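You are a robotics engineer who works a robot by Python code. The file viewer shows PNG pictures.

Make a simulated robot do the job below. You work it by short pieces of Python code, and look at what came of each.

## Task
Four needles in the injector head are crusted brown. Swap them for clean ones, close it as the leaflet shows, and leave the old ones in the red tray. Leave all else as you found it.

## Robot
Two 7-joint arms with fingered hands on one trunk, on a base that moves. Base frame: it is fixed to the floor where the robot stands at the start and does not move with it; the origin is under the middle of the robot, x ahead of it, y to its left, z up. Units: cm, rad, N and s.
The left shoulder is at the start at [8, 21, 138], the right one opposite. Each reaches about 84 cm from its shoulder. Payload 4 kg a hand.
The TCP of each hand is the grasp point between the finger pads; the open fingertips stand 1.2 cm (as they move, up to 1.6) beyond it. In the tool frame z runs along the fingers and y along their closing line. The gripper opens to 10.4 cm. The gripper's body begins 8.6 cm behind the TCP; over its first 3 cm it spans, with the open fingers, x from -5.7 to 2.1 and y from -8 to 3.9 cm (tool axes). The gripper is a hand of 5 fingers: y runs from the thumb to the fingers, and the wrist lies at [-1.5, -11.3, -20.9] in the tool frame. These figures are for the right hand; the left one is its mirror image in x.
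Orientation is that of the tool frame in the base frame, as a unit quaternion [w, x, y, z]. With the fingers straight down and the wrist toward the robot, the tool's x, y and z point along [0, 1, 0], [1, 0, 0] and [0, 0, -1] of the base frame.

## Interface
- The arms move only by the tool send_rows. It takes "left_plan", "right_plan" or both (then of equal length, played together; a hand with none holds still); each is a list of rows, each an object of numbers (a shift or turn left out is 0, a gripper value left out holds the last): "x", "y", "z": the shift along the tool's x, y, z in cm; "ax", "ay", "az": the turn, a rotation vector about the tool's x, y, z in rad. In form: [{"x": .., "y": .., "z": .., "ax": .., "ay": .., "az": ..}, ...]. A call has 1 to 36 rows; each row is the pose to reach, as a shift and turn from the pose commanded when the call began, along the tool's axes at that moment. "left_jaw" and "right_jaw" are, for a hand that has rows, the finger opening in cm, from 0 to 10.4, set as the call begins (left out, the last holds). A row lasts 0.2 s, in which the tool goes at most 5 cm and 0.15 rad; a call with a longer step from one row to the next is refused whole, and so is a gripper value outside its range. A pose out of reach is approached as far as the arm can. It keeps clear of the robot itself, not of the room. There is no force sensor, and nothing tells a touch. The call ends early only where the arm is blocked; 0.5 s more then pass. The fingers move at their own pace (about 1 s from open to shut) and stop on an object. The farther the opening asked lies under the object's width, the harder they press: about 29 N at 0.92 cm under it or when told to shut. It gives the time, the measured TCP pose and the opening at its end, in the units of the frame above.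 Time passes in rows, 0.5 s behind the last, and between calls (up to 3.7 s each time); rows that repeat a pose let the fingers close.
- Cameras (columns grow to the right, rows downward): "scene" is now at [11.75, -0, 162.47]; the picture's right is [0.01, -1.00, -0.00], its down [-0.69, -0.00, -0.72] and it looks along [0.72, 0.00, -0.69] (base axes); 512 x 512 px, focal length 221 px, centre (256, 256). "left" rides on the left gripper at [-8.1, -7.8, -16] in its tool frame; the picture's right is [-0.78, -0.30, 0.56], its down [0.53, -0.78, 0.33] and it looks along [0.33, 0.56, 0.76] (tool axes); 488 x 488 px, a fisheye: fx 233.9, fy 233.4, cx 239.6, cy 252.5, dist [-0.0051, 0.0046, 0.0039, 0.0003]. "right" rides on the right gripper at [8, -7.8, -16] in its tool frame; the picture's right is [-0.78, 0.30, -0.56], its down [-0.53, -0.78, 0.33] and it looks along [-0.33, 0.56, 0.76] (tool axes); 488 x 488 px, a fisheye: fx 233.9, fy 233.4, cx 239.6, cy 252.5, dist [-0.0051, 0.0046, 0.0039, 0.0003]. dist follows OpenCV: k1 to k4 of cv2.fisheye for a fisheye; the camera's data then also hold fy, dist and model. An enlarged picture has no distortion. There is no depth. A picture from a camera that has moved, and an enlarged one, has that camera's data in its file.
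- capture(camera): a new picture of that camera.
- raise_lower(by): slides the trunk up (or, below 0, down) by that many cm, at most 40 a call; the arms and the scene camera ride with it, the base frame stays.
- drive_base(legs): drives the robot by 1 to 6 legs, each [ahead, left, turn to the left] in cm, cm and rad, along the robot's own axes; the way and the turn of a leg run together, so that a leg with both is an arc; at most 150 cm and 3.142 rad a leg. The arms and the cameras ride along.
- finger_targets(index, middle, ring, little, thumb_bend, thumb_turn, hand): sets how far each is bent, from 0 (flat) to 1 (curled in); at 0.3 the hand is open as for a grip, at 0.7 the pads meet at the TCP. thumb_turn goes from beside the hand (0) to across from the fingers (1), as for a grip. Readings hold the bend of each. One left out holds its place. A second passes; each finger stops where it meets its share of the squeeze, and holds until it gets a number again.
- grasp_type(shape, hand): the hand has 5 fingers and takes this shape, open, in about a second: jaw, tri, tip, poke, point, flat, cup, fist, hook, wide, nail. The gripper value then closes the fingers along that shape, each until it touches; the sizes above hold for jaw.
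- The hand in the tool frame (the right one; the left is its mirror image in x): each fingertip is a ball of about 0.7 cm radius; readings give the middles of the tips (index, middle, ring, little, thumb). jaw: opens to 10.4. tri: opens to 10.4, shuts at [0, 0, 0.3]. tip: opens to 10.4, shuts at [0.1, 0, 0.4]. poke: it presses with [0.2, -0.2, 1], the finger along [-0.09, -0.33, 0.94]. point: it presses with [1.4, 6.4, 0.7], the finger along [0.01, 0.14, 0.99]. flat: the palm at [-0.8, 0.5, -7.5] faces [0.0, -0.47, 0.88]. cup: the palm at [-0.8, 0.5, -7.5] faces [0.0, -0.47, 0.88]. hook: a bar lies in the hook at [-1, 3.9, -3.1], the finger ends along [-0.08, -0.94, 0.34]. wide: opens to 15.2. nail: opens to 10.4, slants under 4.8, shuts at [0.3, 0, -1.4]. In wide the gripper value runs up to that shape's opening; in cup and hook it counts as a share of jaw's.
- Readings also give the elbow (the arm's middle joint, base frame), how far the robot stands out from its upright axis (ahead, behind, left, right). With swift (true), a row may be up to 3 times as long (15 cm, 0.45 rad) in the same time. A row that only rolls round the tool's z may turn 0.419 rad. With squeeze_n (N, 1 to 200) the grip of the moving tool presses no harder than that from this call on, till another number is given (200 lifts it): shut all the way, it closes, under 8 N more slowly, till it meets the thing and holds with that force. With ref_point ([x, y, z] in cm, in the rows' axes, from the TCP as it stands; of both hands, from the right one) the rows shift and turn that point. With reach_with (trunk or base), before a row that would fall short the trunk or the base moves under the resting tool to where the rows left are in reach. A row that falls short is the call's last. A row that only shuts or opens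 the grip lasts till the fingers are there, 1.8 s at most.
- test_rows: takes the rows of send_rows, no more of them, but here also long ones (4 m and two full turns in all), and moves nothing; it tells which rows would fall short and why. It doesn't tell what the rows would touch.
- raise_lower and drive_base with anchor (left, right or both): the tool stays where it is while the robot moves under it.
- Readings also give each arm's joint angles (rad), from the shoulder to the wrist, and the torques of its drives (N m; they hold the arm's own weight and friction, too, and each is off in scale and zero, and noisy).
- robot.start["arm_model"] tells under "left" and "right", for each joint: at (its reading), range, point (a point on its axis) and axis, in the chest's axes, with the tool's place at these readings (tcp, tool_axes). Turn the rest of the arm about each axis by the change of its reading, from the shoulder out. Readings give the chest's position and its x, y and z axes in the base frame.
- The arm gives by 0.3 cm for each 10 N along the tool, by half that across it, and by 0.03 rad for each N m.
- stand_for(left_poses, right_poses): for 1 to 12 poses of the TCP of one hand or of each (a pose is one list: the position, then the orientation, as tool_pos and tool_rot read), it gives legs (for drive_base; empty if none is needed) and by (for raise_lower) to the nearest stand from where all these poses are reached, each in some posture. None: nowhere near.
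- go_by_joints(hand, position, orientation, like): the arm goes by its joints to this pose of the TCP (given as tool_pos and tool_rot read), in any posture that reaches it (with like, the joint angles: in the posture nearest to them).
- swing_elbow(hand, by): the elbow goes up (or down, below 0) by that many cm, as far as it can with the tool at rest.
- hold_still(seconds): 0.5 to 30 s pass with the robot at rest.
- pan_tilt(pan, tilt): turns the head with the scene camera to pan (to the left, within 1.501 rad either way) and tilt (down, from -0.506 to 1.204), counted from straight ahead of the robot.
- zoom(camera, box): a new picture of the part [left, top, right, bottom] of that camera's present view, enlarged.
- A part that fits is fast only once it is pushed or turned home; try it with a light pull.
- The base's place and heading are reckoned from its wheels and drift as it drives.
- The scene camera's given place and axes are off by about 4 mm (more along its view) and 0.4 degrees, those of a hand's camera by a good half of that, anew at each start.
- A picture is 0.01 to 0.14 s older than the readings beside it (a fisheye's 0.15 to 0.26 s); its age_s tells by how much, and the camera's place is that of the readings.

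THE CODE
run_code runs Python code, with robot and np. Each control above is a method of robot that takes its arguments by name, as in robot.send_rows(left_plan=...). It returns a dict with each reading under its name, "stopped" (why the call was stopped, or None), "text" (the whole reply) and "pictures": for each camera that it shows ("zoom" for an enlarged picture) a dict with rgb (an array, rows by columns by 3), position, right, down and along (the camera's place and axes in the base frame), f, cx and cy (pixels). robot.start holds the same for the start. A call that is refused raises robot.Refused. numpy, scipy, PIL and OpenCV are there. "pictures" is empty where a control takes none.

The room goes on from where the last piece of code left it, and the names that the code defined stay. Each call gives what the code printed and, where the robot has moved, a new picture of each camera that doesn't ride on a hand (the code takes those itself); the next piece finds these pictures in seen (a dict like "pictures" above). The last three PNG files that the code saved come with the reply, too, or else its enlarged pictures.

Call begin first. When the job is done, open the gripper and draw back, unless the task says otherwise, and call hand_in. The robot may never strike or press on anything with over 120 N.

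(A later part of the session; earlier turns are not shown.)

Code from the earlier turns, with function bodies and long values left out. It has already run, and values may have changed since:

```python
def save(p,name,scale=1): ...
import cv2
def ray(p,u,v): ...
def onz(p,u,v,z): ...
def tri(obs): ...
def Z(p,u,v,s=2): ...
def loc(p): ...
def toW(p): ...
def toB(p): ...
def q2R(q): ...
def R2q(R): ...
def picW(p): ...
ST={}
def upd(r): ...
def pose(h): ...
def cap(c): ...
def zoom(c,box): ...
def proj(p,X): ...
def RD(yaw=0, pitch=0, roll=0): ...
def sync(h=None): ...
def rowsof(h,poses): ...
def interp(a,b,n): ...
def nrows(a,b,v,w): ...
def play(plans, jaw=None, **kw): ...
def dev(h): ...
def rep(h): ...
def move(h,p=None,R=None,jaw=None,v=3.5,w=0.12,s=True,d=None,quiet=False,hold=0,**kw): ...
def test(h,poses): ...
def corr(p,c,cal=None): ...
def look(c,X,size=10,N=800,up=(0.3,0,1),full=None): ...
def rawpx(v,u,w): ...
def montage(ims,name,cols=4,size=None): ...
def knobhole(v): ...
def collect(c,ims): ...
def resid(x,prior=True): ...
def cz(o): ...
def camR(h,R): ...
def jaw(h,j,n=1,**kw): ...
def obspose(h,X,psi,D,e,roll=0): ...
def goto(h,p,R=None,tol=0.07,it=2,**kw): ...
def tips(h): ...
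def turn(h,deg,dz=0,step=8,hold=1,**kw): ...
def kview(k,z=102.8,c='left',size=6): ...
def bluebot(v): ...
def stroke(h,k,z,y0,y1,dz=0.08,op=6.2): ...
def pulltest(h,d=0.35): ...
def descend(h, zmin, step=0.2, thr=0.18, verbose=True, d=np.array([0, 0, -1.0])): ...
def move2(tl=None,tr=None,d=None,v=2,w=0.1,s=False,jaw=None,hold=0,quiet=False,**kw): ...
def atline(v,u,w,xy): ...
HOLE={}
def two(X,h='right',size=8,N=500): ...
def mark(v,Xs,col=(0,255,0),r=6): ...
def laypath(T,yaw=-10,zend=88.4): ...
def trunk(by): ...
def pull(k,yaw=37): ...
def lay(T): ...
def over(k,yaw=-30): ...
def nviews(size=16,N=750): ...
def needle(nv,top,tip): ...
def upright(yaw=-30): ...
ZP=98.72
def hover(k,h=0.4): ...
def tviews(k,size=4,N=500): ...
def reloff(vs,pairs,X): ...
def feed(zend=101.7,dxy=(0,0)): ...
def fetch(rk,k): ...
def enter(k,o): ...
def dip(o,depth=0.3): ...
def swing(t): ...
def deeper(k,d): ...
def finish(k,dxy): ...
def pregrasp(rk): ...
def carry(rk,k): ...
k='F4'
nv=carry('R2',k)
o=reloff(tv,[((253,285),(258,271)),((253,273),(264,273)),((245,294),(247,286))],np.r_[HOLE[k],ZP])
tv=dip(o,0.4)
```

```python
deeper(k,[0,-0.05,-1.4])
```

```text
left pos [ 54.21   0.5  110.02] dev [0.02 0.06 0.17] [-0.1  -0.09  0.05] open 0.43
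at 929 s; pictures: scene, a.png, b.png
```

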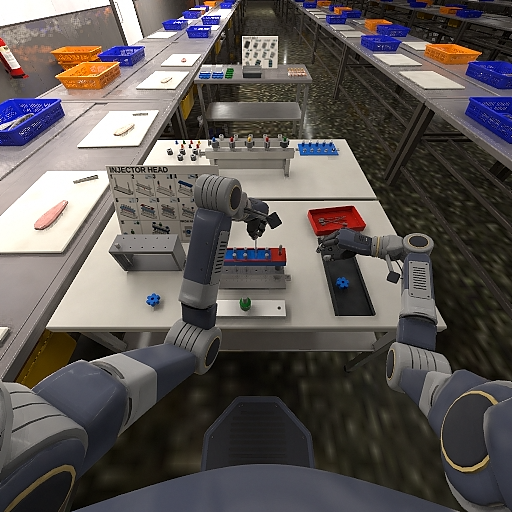

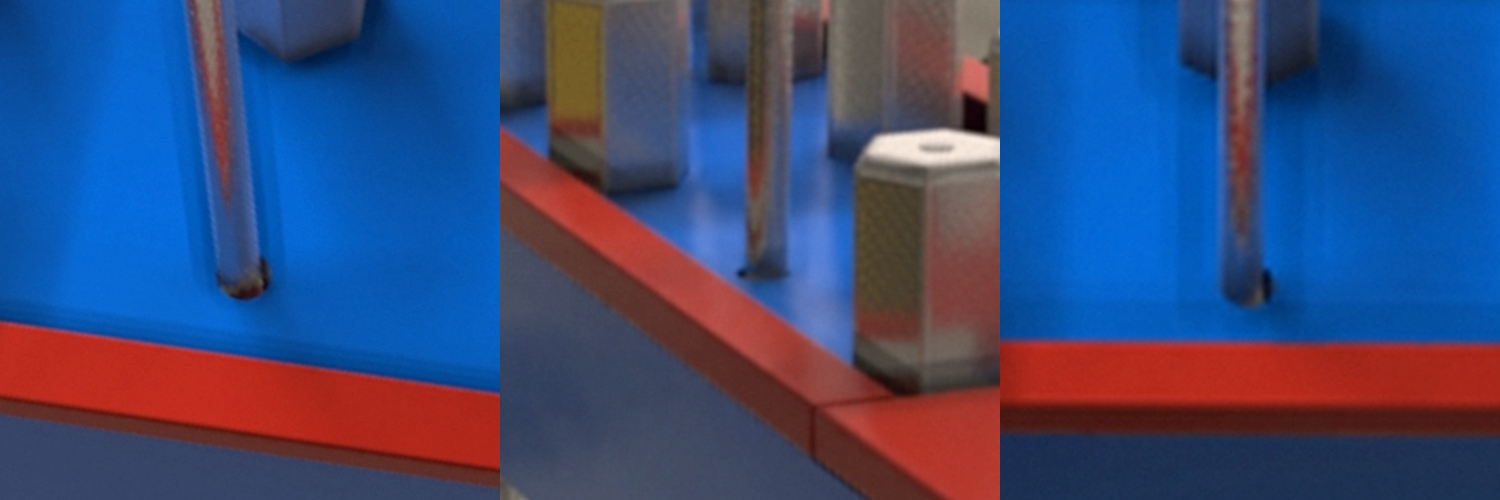

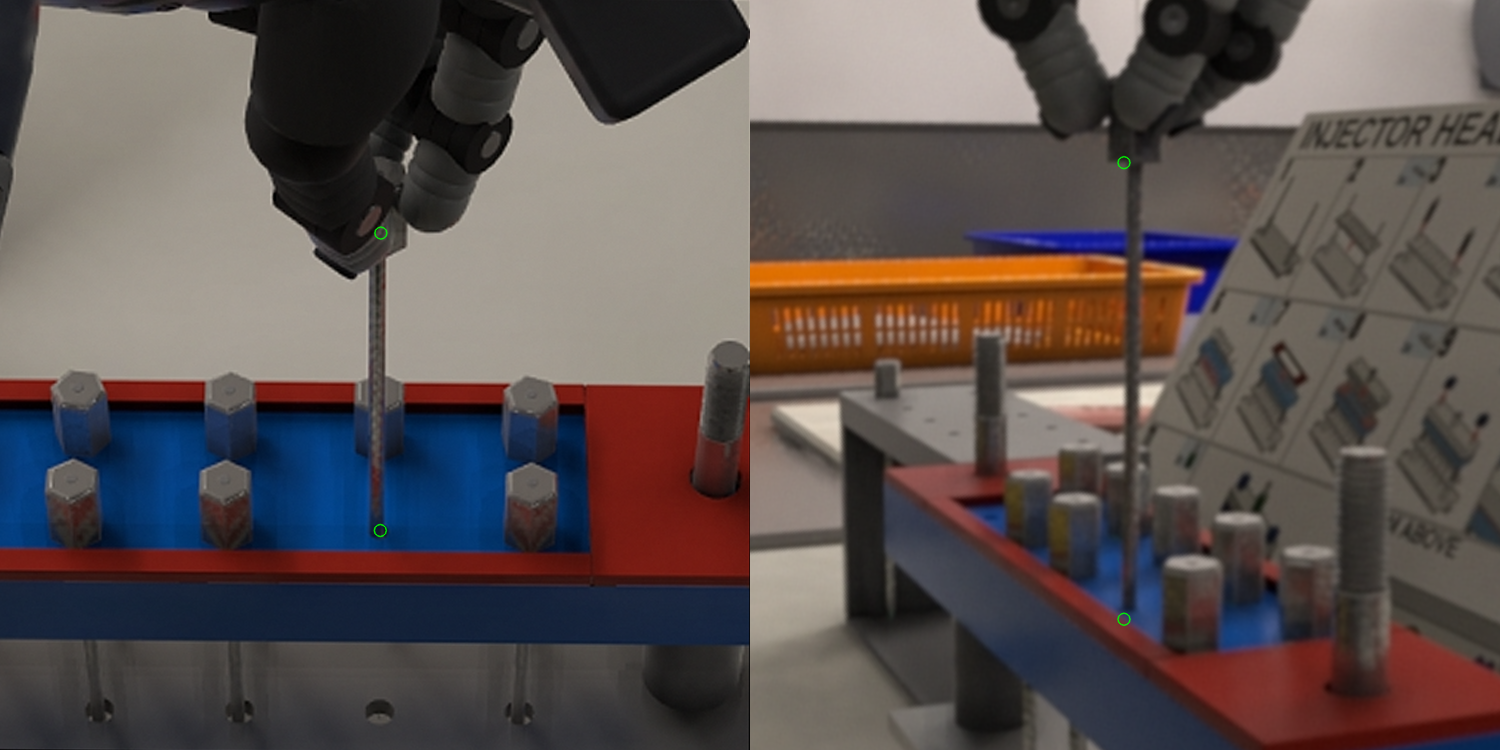

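```python
def finish(k,dxy,zend=101.9):
    ok=feed(zend,dxy);print(ok)
    vs=[look('left',np.r_[HOLE[k],101],8,500),look('right',np.r_[HOLE[k],96],16,500,up=(0,0,1)),look('scene',np.r_[HOLE[k],96],16,500,up=(0,0,1))]
    if ok:
        jaw('left',2.2,6)
        move('left',d=[0,0,5],v=1.5)
        vs+=[mark(v,[np.r_[HOLE[j],100.52] for j in HOLE]) for v in [look('left',np.r_[HOLE[k],100],8,500),look('right',np.r_[HOLE[k],100],8,500,up=(0,0,1)),look('scene',np.r_[HOLE[k],100],8,500,up=(0,0,1))]]
    montage(vs,'a.png',3)
finish(k,(-0.08,-0.03))
```

```text
108.65 [0.1  0.01 0.12] [0.29 0.44 0.33] 0.43
107.45 [0.13 0.01 0.09] [0.29 0.44 0.33] 0.43
106.25 [ 0.18 -0.08 -0.06] [0.29 0.44 0.33] 0.43
105.05 [-0.06  0.02  0.15] [0.29 0.44 0.33] 0.43
104.45 [ 0.02 -0.    0.13] [0.29 0.44 0.33] 0.43
103.85 [-0.03 -0.03  0.  ] [0.29 0.44 0.33] 0.43
103.25 [ 0.03 -0.02  0.02] [0.29 0.44 0.33] 0.43
102.65 [-0.01 -0.14  0.07] [0.29 0.44 0.33] 0.44
101.9 [ 0.07 -0.12 -0.01] [0.29 0.44 0.33] 0.44
True
left pos [ 54.14   0.41 107.05] dev [-0.05  0.13  0.12] [-0.   -0.    0.14] open 2.27
at 941 s; pictures: scene, a.png
```

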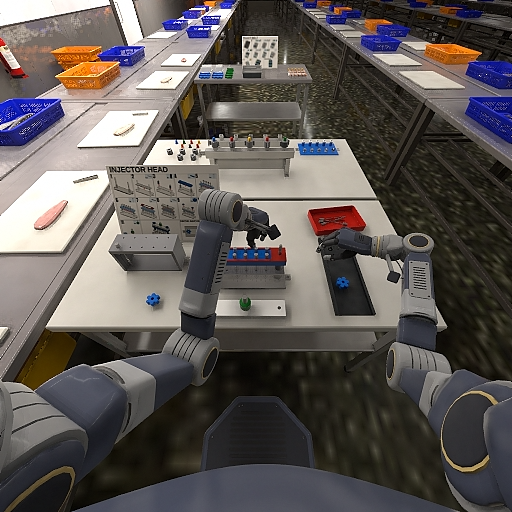

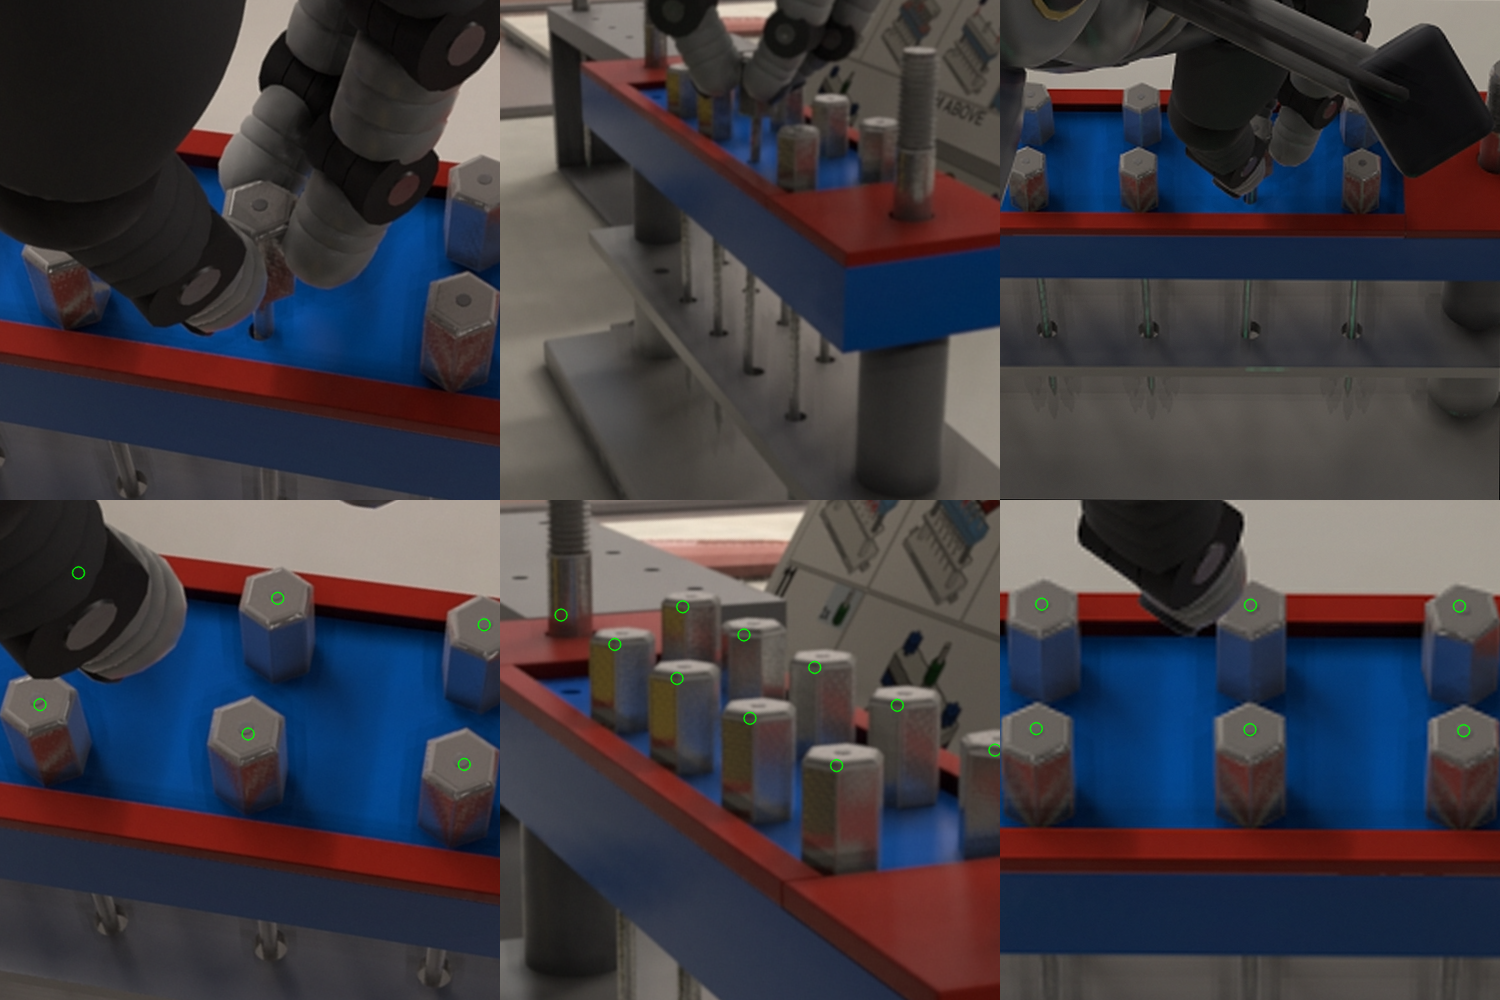

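```python
v=pregrasp('R1')
```

```text
left pos [ 54.11   0.3  109.92] dev [-0.03 -0.1  -0.08] [-0.08  0.08 -0.3 ] open 2.68
left pos [ 60.76  47.86 109.41] dev [ 0.2  -0.02 -0.2 ] [-0.16 -0.   -0.3 ] open 2.68
left pos [ 60.65  47.88 100.71] dev [ 0.09  0.   -0.1 ] [ 0.17 -0.16 -0.3 ] open 2.68
left pos [60.64 47.9  98.5 ] dev [ 0.08  0.02 -0.11] [-0.32 -0.01 -0.19] open 2.68
[-0.86  1.9   0.36  0.79  2.24  0.38 -0.02 -2.01  0.28]
at 949 s; pictures: scene, a.png
```

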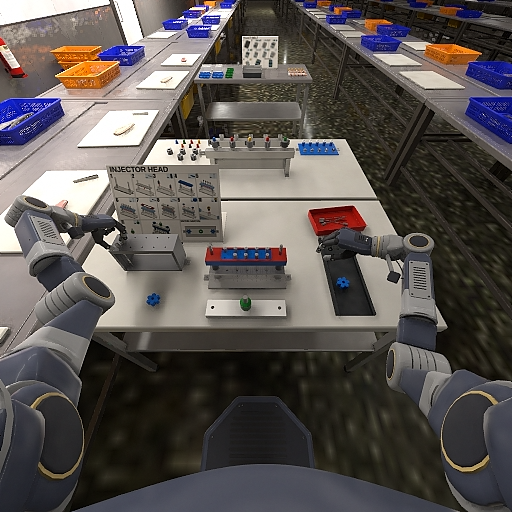

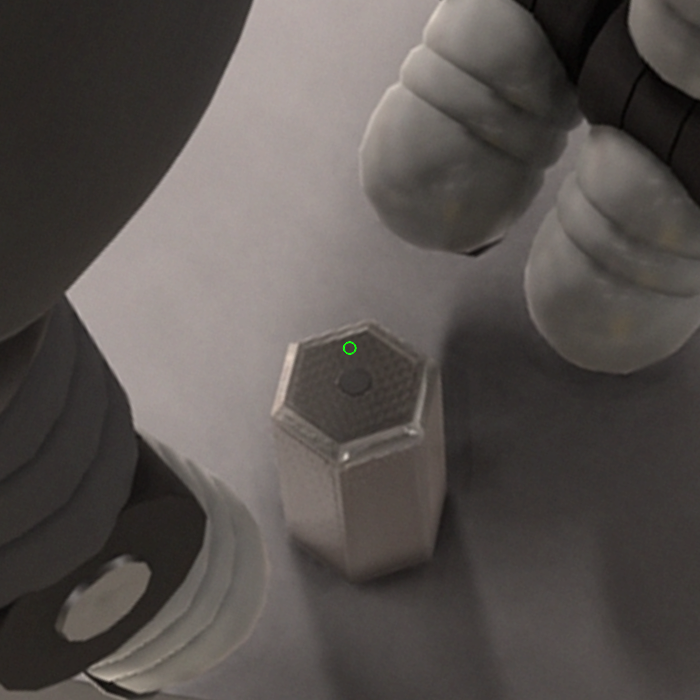

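```python
p,R=pose('left');m=p+R@[0,0.05,-0.3];dd=onz(v,353,381,m[2])-m;print(dd)
move('left',d=dd*0.7,s=False,hold=1)
k='F1';nv=carry('R1',k)
```

```text
[-0.28 -0.08  0.  ]
left pos [60.4  47.85 98.66] dev [0.03 0.03 0.05] [-0.41  0.07 -0.19] open 2.68
[-0.91  0.68  0.5   0.86  0.93  0.39 -0.03 -1.17  0.33] 0.57
left pos [ 60.33  48.02 100.56] dev [-0.04  0.19 -0.05] [-0.24 -0.09 -0.17] open 0.56
[-0.91  0.68  0.5   0.86  0.93  0.39 -0.03 -1.17  0.33] 0.56
left pos [ 60.21  47.82 111.02] dev [-0.16 -0.    0.11] [-0.41  0.07 -0.17] open 0.53
[-0.82  0.57  0.25  0.81  0.76  0.32 -0.03 -1.17  0.33] 0.53
left pos [ 60.26  47.97 118.54] dev [-0.11  0.15  0.13] [-0.41  0.07 -0.17] open 0.53
left pos [ 54.54  10.59 118.15] dev [ 0.06 -0.06 -0.25] [ 0.33 -0.15  0.42] open 0.46
left pos [ 54.42  10.64 114.15] dev [-0.06 -0.01 -0.05] [0.   0.   0.31] open 0.44
[-0.82  0.64  0.41  0.9   0.94  0.43  0.06 -1.05  0.25] 0.44
at 965 s; pictures: scene, b.png, a.png
```

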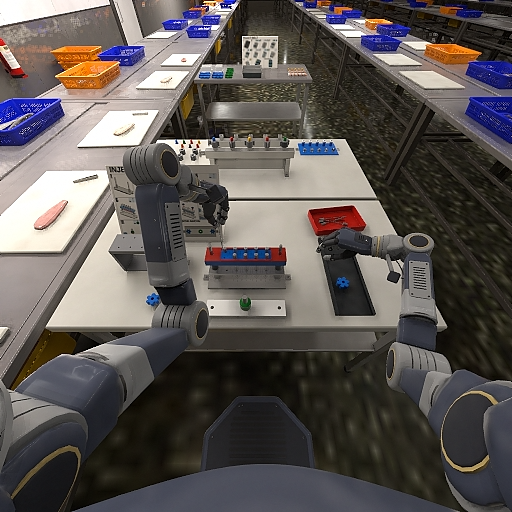

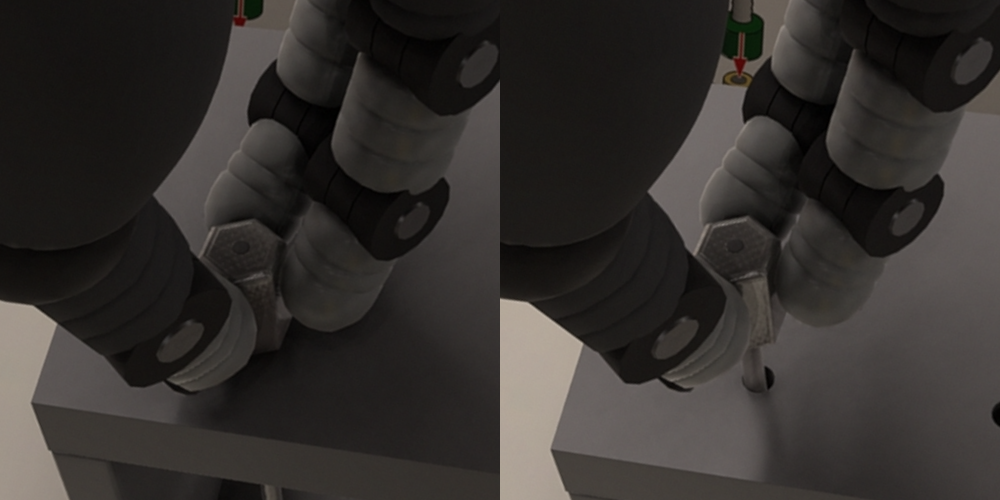

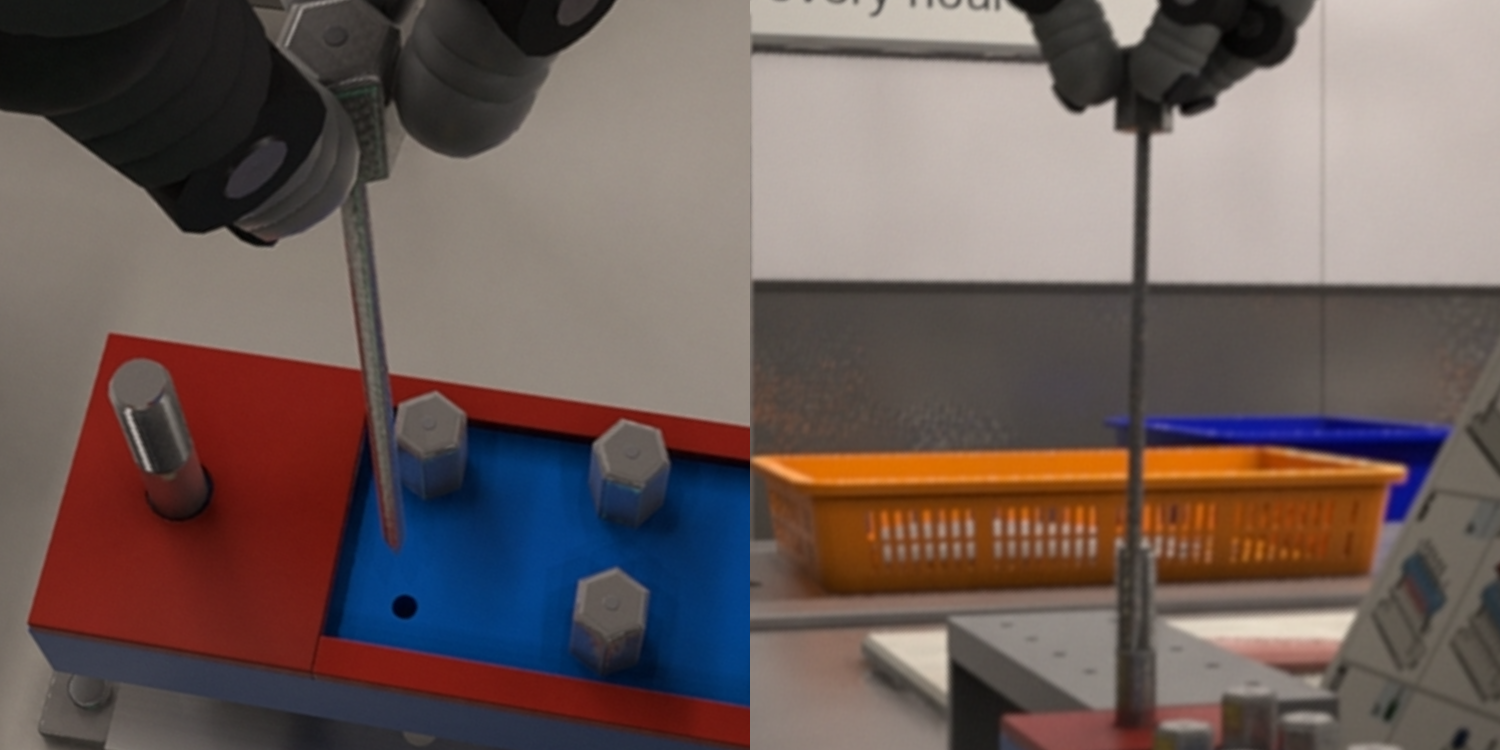

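```python
needle(nv,[(335,36),(396,46)],[(395,551),(381,655)])
print(onz(nv[0],404,606,ZP),HOLE[k])
hover(k,0.7);upd(robot.hold_still(seconds=2));tv=tviews(k);print(tips('left').ravel())
```

```text
top [ 54.8   10.64 114.6 ] [0.12, 0.12] tip [ 54.45  10.62 101.62] [0.12, 0.12] len 12.987975568672354 tilt deg [-1.54 -0.08]
{'top': array([ 0.19,  0.32, -0.45]), 'tip': array([ 0.  ,  0.03, 12.53])}
[54.46 10.66 98.72] [54.48 10.65]
left pos [ 54.11  10.56 112.08] dev [-0.   -0.08  0.13] [ 0.53  0.18 -0.05] open 0.44
[-0.82  0.64  0.41  0.9   0.94  0.43  0.06 -1.05  0.25]
at 969 s; pictures: scene, a.png
```

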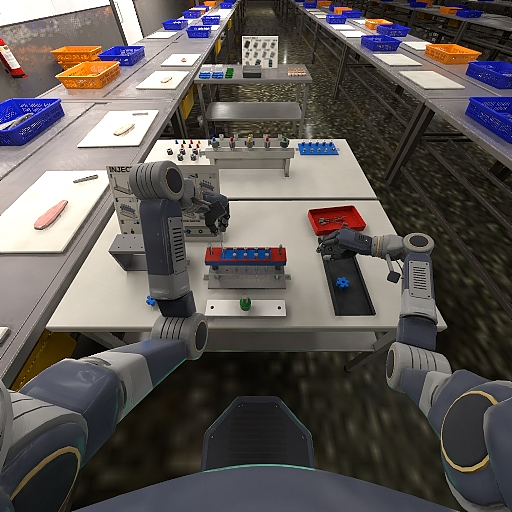

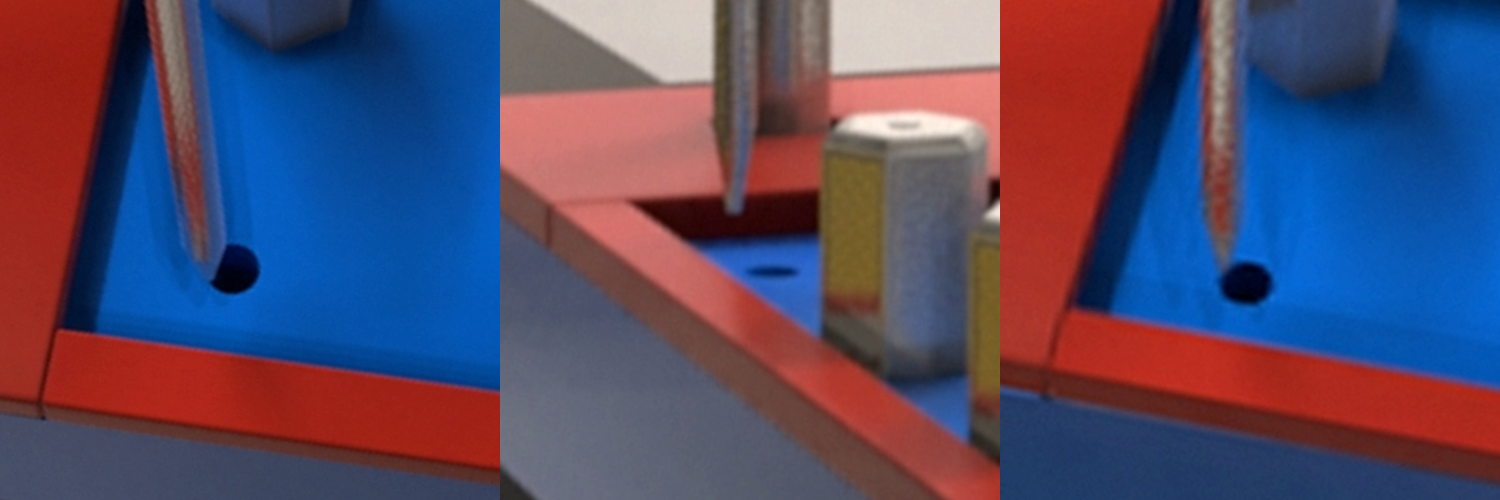

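```python
o=reloff(tv,[((212,280),(234,268)),((233,213),(272,271)),((225,272),(247,283))],np.r_[HOLE[k],ZP])
move('left',d=[-o[0],-o[1],0.25-o[2]],s=False,v=0.15,hold=2);print(tips('left').ravel());tv=tviews(k)
```

```text
offset [-0.3   0.11  0.47] res px [ 0.1 -1.8 -1.2  0.2  0.3  0.7]
left pos [ 54.19  10.45 111.83] dev [-0.23 -0.09  0.1 ] [ 0.53  0.18 -0.05] open 0.44
[-0.82  0.64  0.41  0.9   0.94  0.43  0.06 -1.05  0.25]
at 970 s; pictures: scene, a.png
```

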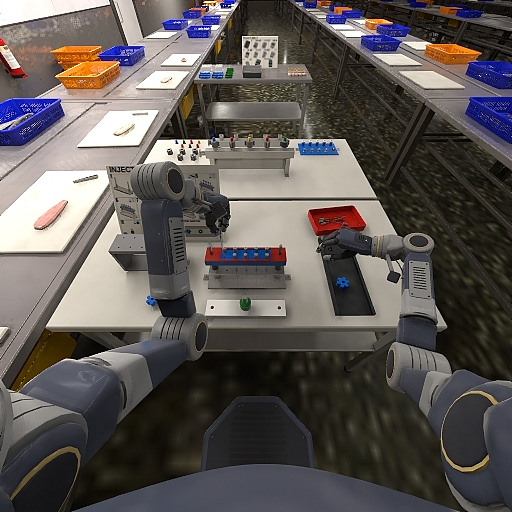

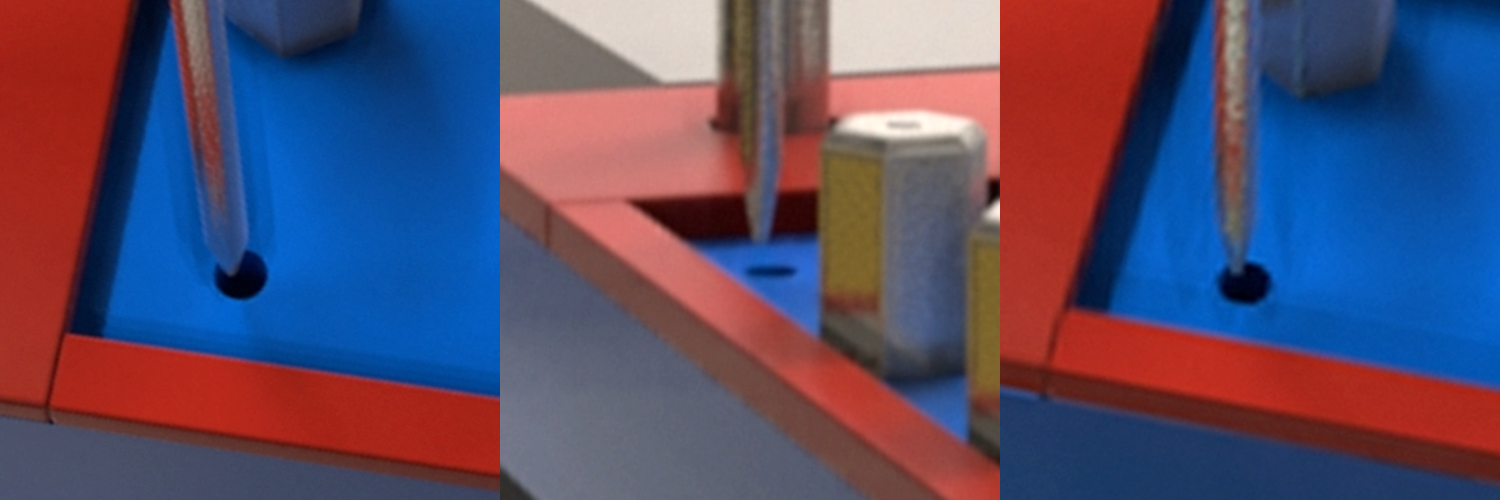

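```python
o=reloff(tv,[((231,275),(241,274)),((260,242),(271,271)),((236,275),(245,283))],np.r_[HOLE[k],ZP])
tv=dip(o,0.35)
```

```text
offset [-0.1   0.05  0.22] res px [ 0.6 -1.4 -2.4  1.3  0.3 -1.3]
left pos [ 54.38  10.62 111.29] dev [-0.13  0.13  0.14] [ 0.53  0.18 -0.05] open 0.44
[-0.82  0.64  0.41  0.9   0.94  0.43  0.06 -1.05  0.25]
at 972 s; pictures: scene, a.png
```

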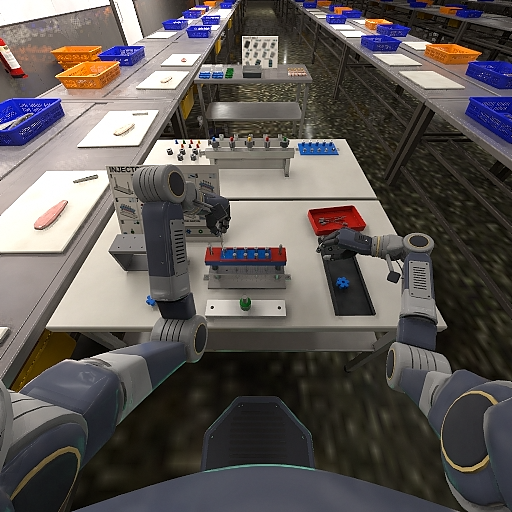

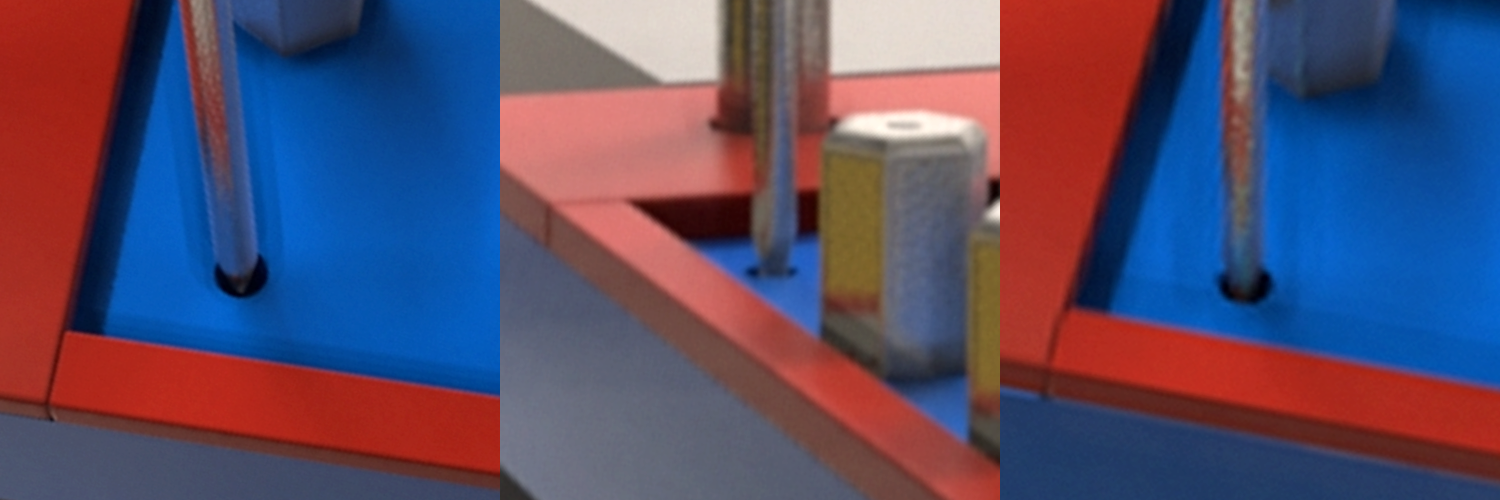

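```python
deeper(k,[0,0,-1.4])
```

```text
left pos [ 54.33  10.47 109.87] dev [-0.19 -0.02  0.12] [ 0.53  0.18 -0.05] open 0.44
at 973 s; pictures: scene, a.png, b.png
```

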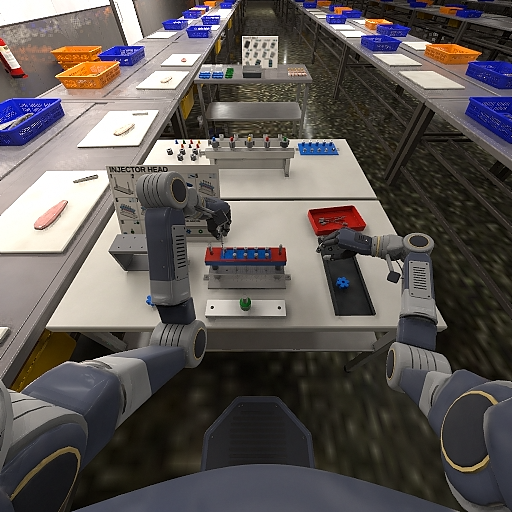

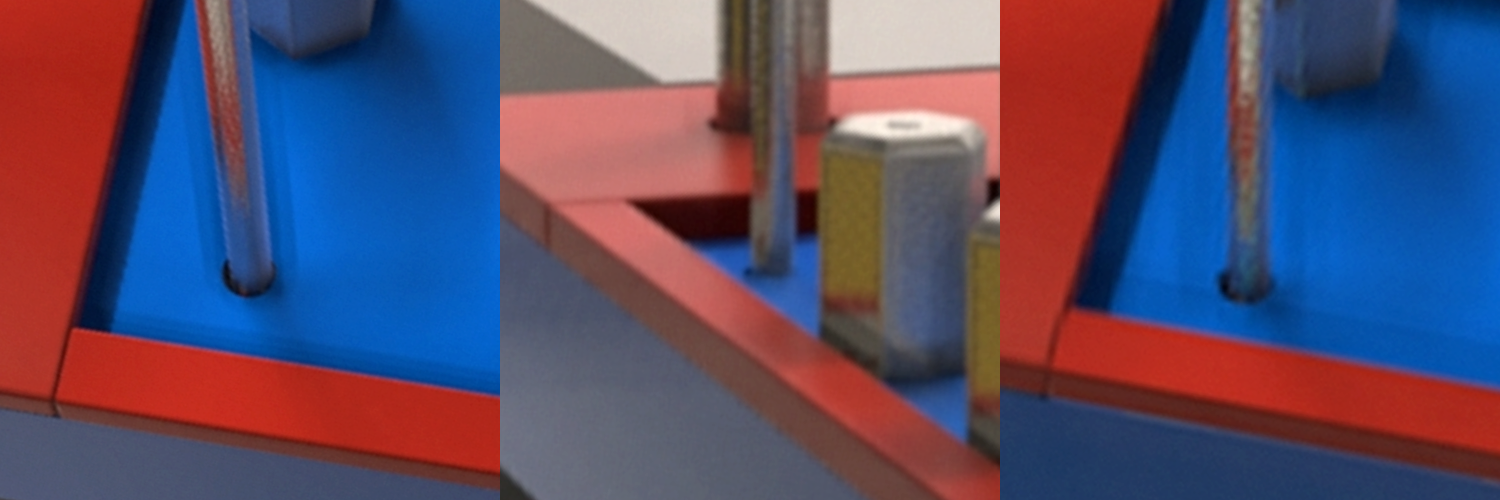

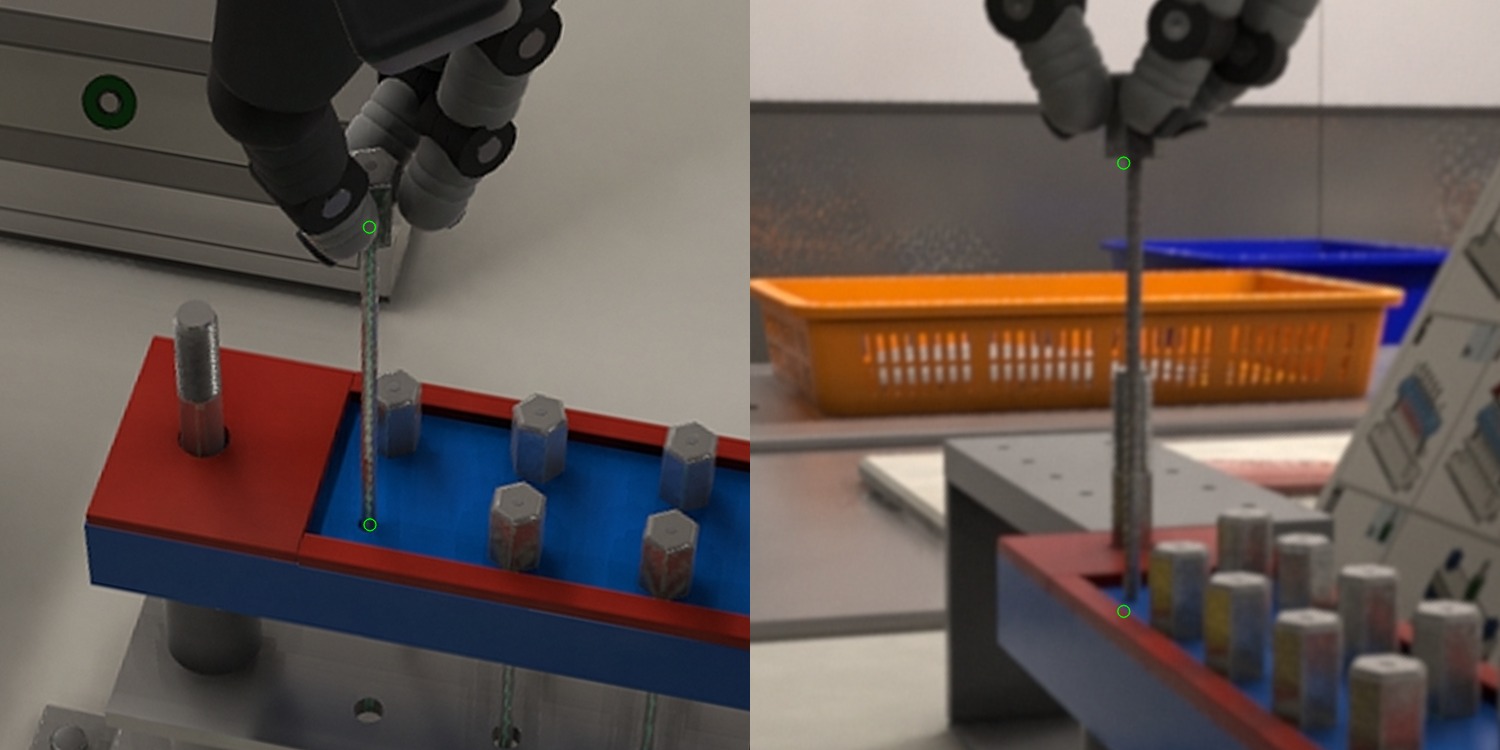

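```python
finish(k,(-0.06,0.04))
```

```text
108.55 [-0.21  0.04  0.08] [0.41 0.43 0.25] 0.44
107.35 [-0.1   0.09  0.11] [0.41 0.43 0.25] 0.44
106.15 [-0.27 -0.13  0.18] [0.41 0.43 0.25] 0.44
104.95 [-0.22  0.13  0.18] [0.41 0.43 0.25] 0.44
104.35 [-0.36  0.06  0.29] [0.41 0.43 0.25] 0.44
False
at 979 s; pictures: scene, a.png
```

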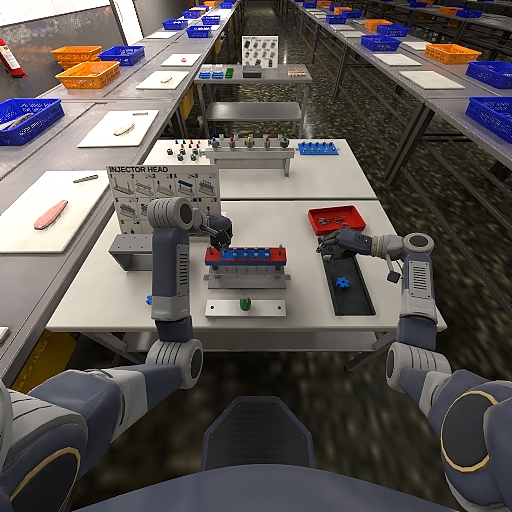

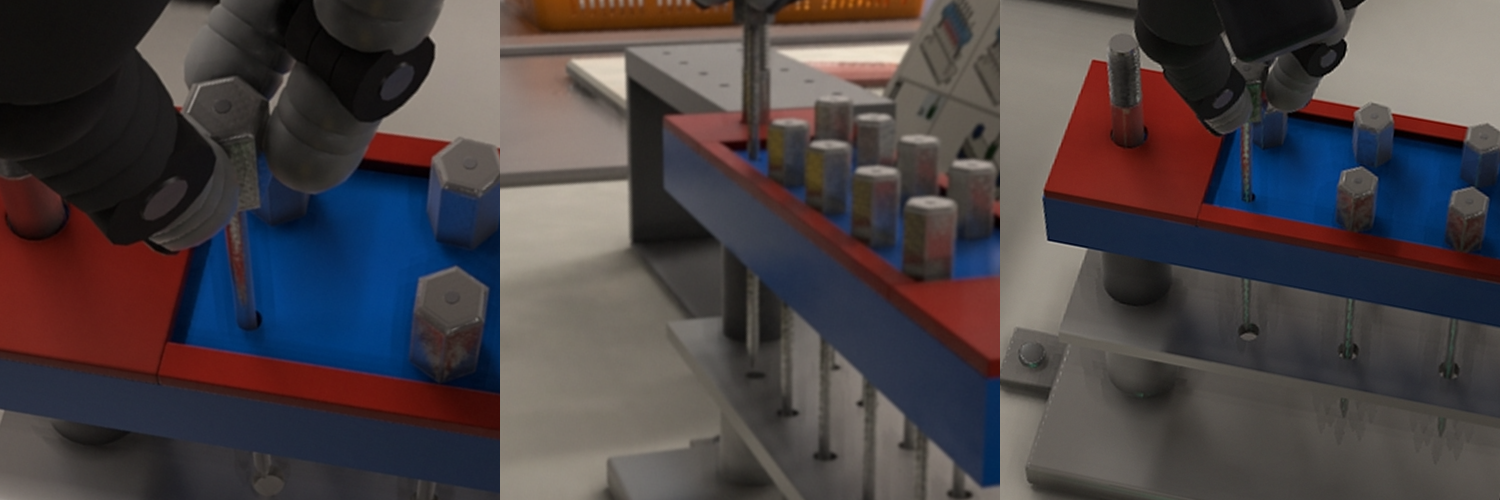

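```python
X=np.r_[HOLE[k],91.8]
ims=[look('right',X,4,450,up=(0,0,1)),look('scene',X,4,450,up=(0,0,1))]
move('left',d=[0.08,0,-0.9],s=False,v=0.2)
ims+=[look('right',X,4,450,up=(0,0,1)),look('scene',X,4,450,up=(0,0,1))]
montage([cv2.convertScaleAbs(v['rgb'],alpha=1.6) for v in ims],'a.png',4)
```

```text
left pos [ 54.27  10.54 103.75] dev [-0.26  0.01  0.3 ] [ 0.53  0.18 -0.05] open 0.44
at 980 s; pictures: scene, a.png
```

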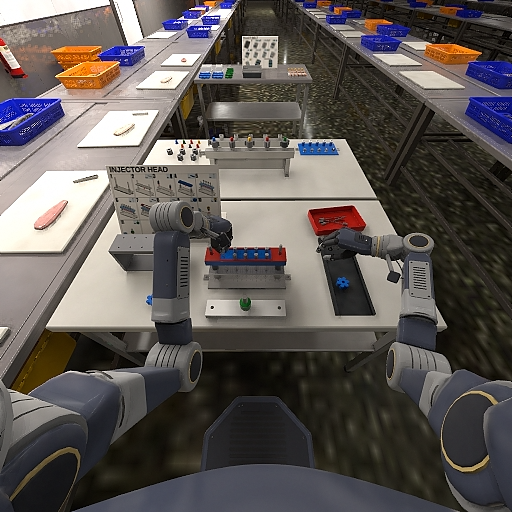

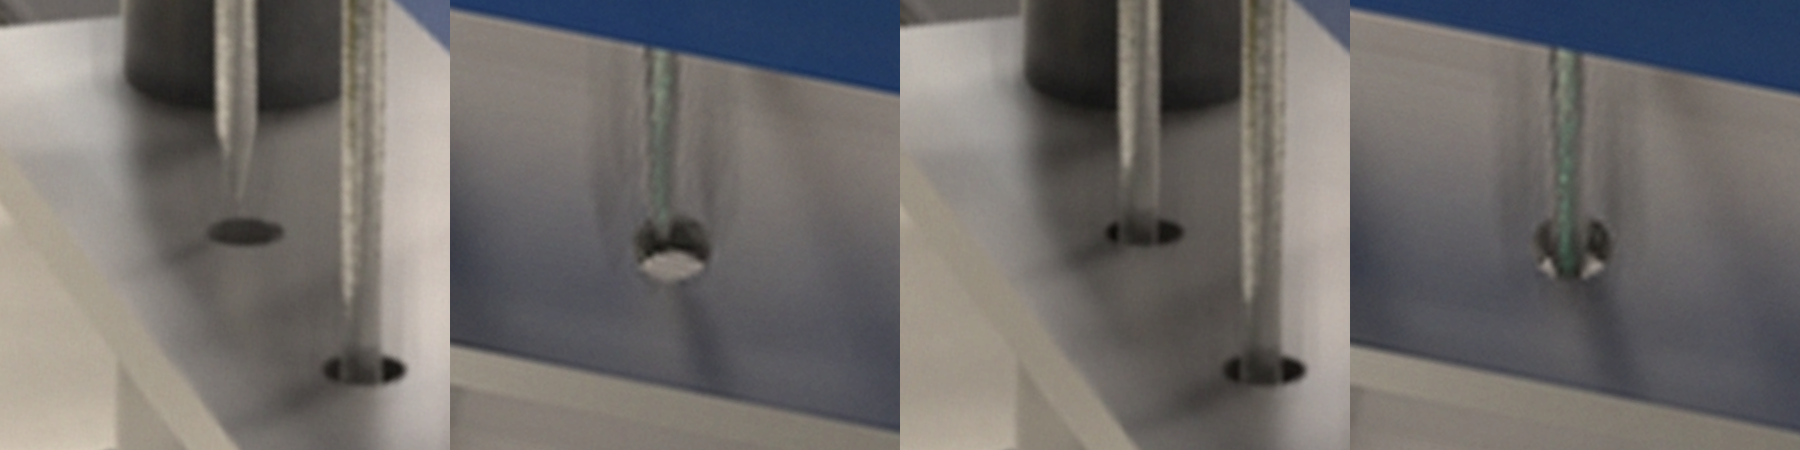

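```python
move('left',d=[0,0,-1.8],s=False,v=0.3)
jaw('left',2.2,6)
move('left',d=[0,0,7],v=1.5)
a=look('right',[55.75,3.85,99.5],14,750,up=(0,0,1));b=look('scene',[55.75,3.85,99.5],18,750,up=(0,0,1))
montage([mark(v,[np.r_[HOLE[j],100.52] for j in HOLE],r=4) for v in(a,b)],'a.png');hub_before=a
upd(robot.grasp_type(shape='poke',hand='left'));sync();upd(robot.hold_still(seconds=1));print(np.array(ST['left_fingertips']))
```

```text
left pos [ 54.31  10.56 101.69] dev [-0.23  0.03  0.04] [ 0.53  0.18 -0.05] open 0.44
left pos [ 54.19  10.44 108.75] dev [-0.11 -0.13  0.04] [0. 0. 0.] open 2.17
[[-0.2   0.02  0.29]
 [ 0.89 -0.44 -4.67]
 [ 2.53 -0.81 -5.51]
 [ 3.7  -0.82 -6.27]
 [-0.6  -0.3  -4.09]]
at 988 s; pictures: scene, a.png
```

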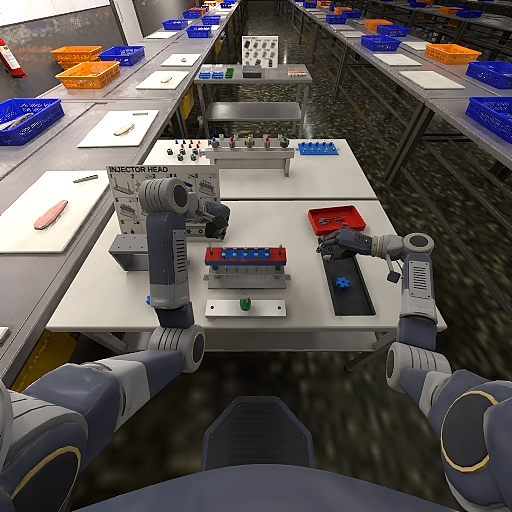

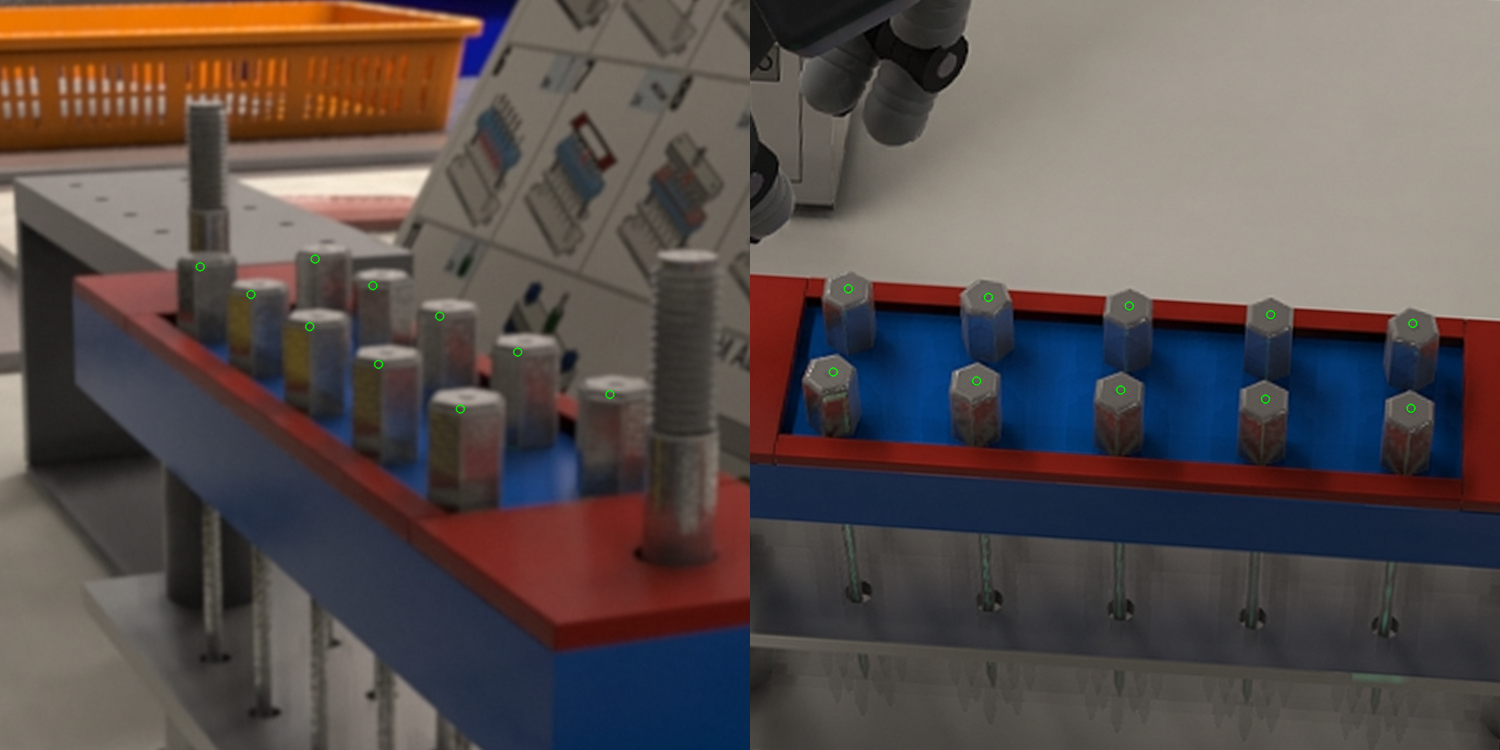

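```python
ims=[]
R=RD(-30)
for k in('F1','B2','F4','B5'):
    P=np.r_[HOLE[k],101.55]-R@np.array([-0.2,0.02,0])
    move('left',P+[0,0,4],R,quiet=True);goto('left',P+[0,0,0.7],R,v=1)
    move('left',d=[0,0,-1.15],s=False,v=0.2,hold=1);print(ST['left_fingertips'][0])
    ims.append(look('right',np.r_[HOLE[k],100.5],6,375,up=(0,0,1)))
    move('left',d=[0,0,4.4],s=False,v=1.5,quiet=True)
move('left',[50,20,112],RD(-10,10))
montage(ims,'a.png',4)
a=look('right',[55.75,3.85,99.5],14,750,up=(0,0,1));b=look('left',[55.75,3.85,99.5],20,750)
montage([a,b],'b.png')
```

```text
left pos [ 54.6   10.78 102.33] dev [ 0.04 -0.05  0.08] [ 0.32  0.17 -0.05] open 0.0
left pos [ 54.7   10.82 101.62] dev [ 0.14 -0.01  0.52] [ 0.25 -0.4  -0.05] open 0.0
[-0.21, -0.16, 0.33]
left pos [ 57.16   7.35 102.14] dev [ 0.01 -0.08 -0.11] [-0.09  0.24 -0.3 ] open 0.0
left pos [ 57.3    7.37 101.62] dev [ 0.15 -0.06  0.52] [-0.23 -0.41 -0.05] open 0.0
[-0.3, -0.18, 0.27]
left pos [ 54.38   0.72 102.14] dev [-0.16  0.09 -0.11] [ 0.08 -0.08  0.17] open 0.0
left pos [ 54.66   0.75 101.58] dev [0.12 0.11 0.48] [-0.64 -0.34  0.31] open 0.0
[-0.21, -0.12, 0.24]
left pos [ 57.13  -2.89 102.3 ] dev [ 0.   -0.13  0.05] [-0.    0.16  0.06] open 0.0
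left pos [ 57.33  -2.88 101.66] dev [ 0.21 -0.11  0.56] [-0.16 -0.17 -0.05] open 0.0
[-0.16, -0.07, 0.29]
left pos [ 50.15  20.13 111.98] dev [ 0.15  0.13 -0.02] [-0.15  0.1   0.03] open 0.0
at 1013 s; pictures: scene, a.png, b.png
```

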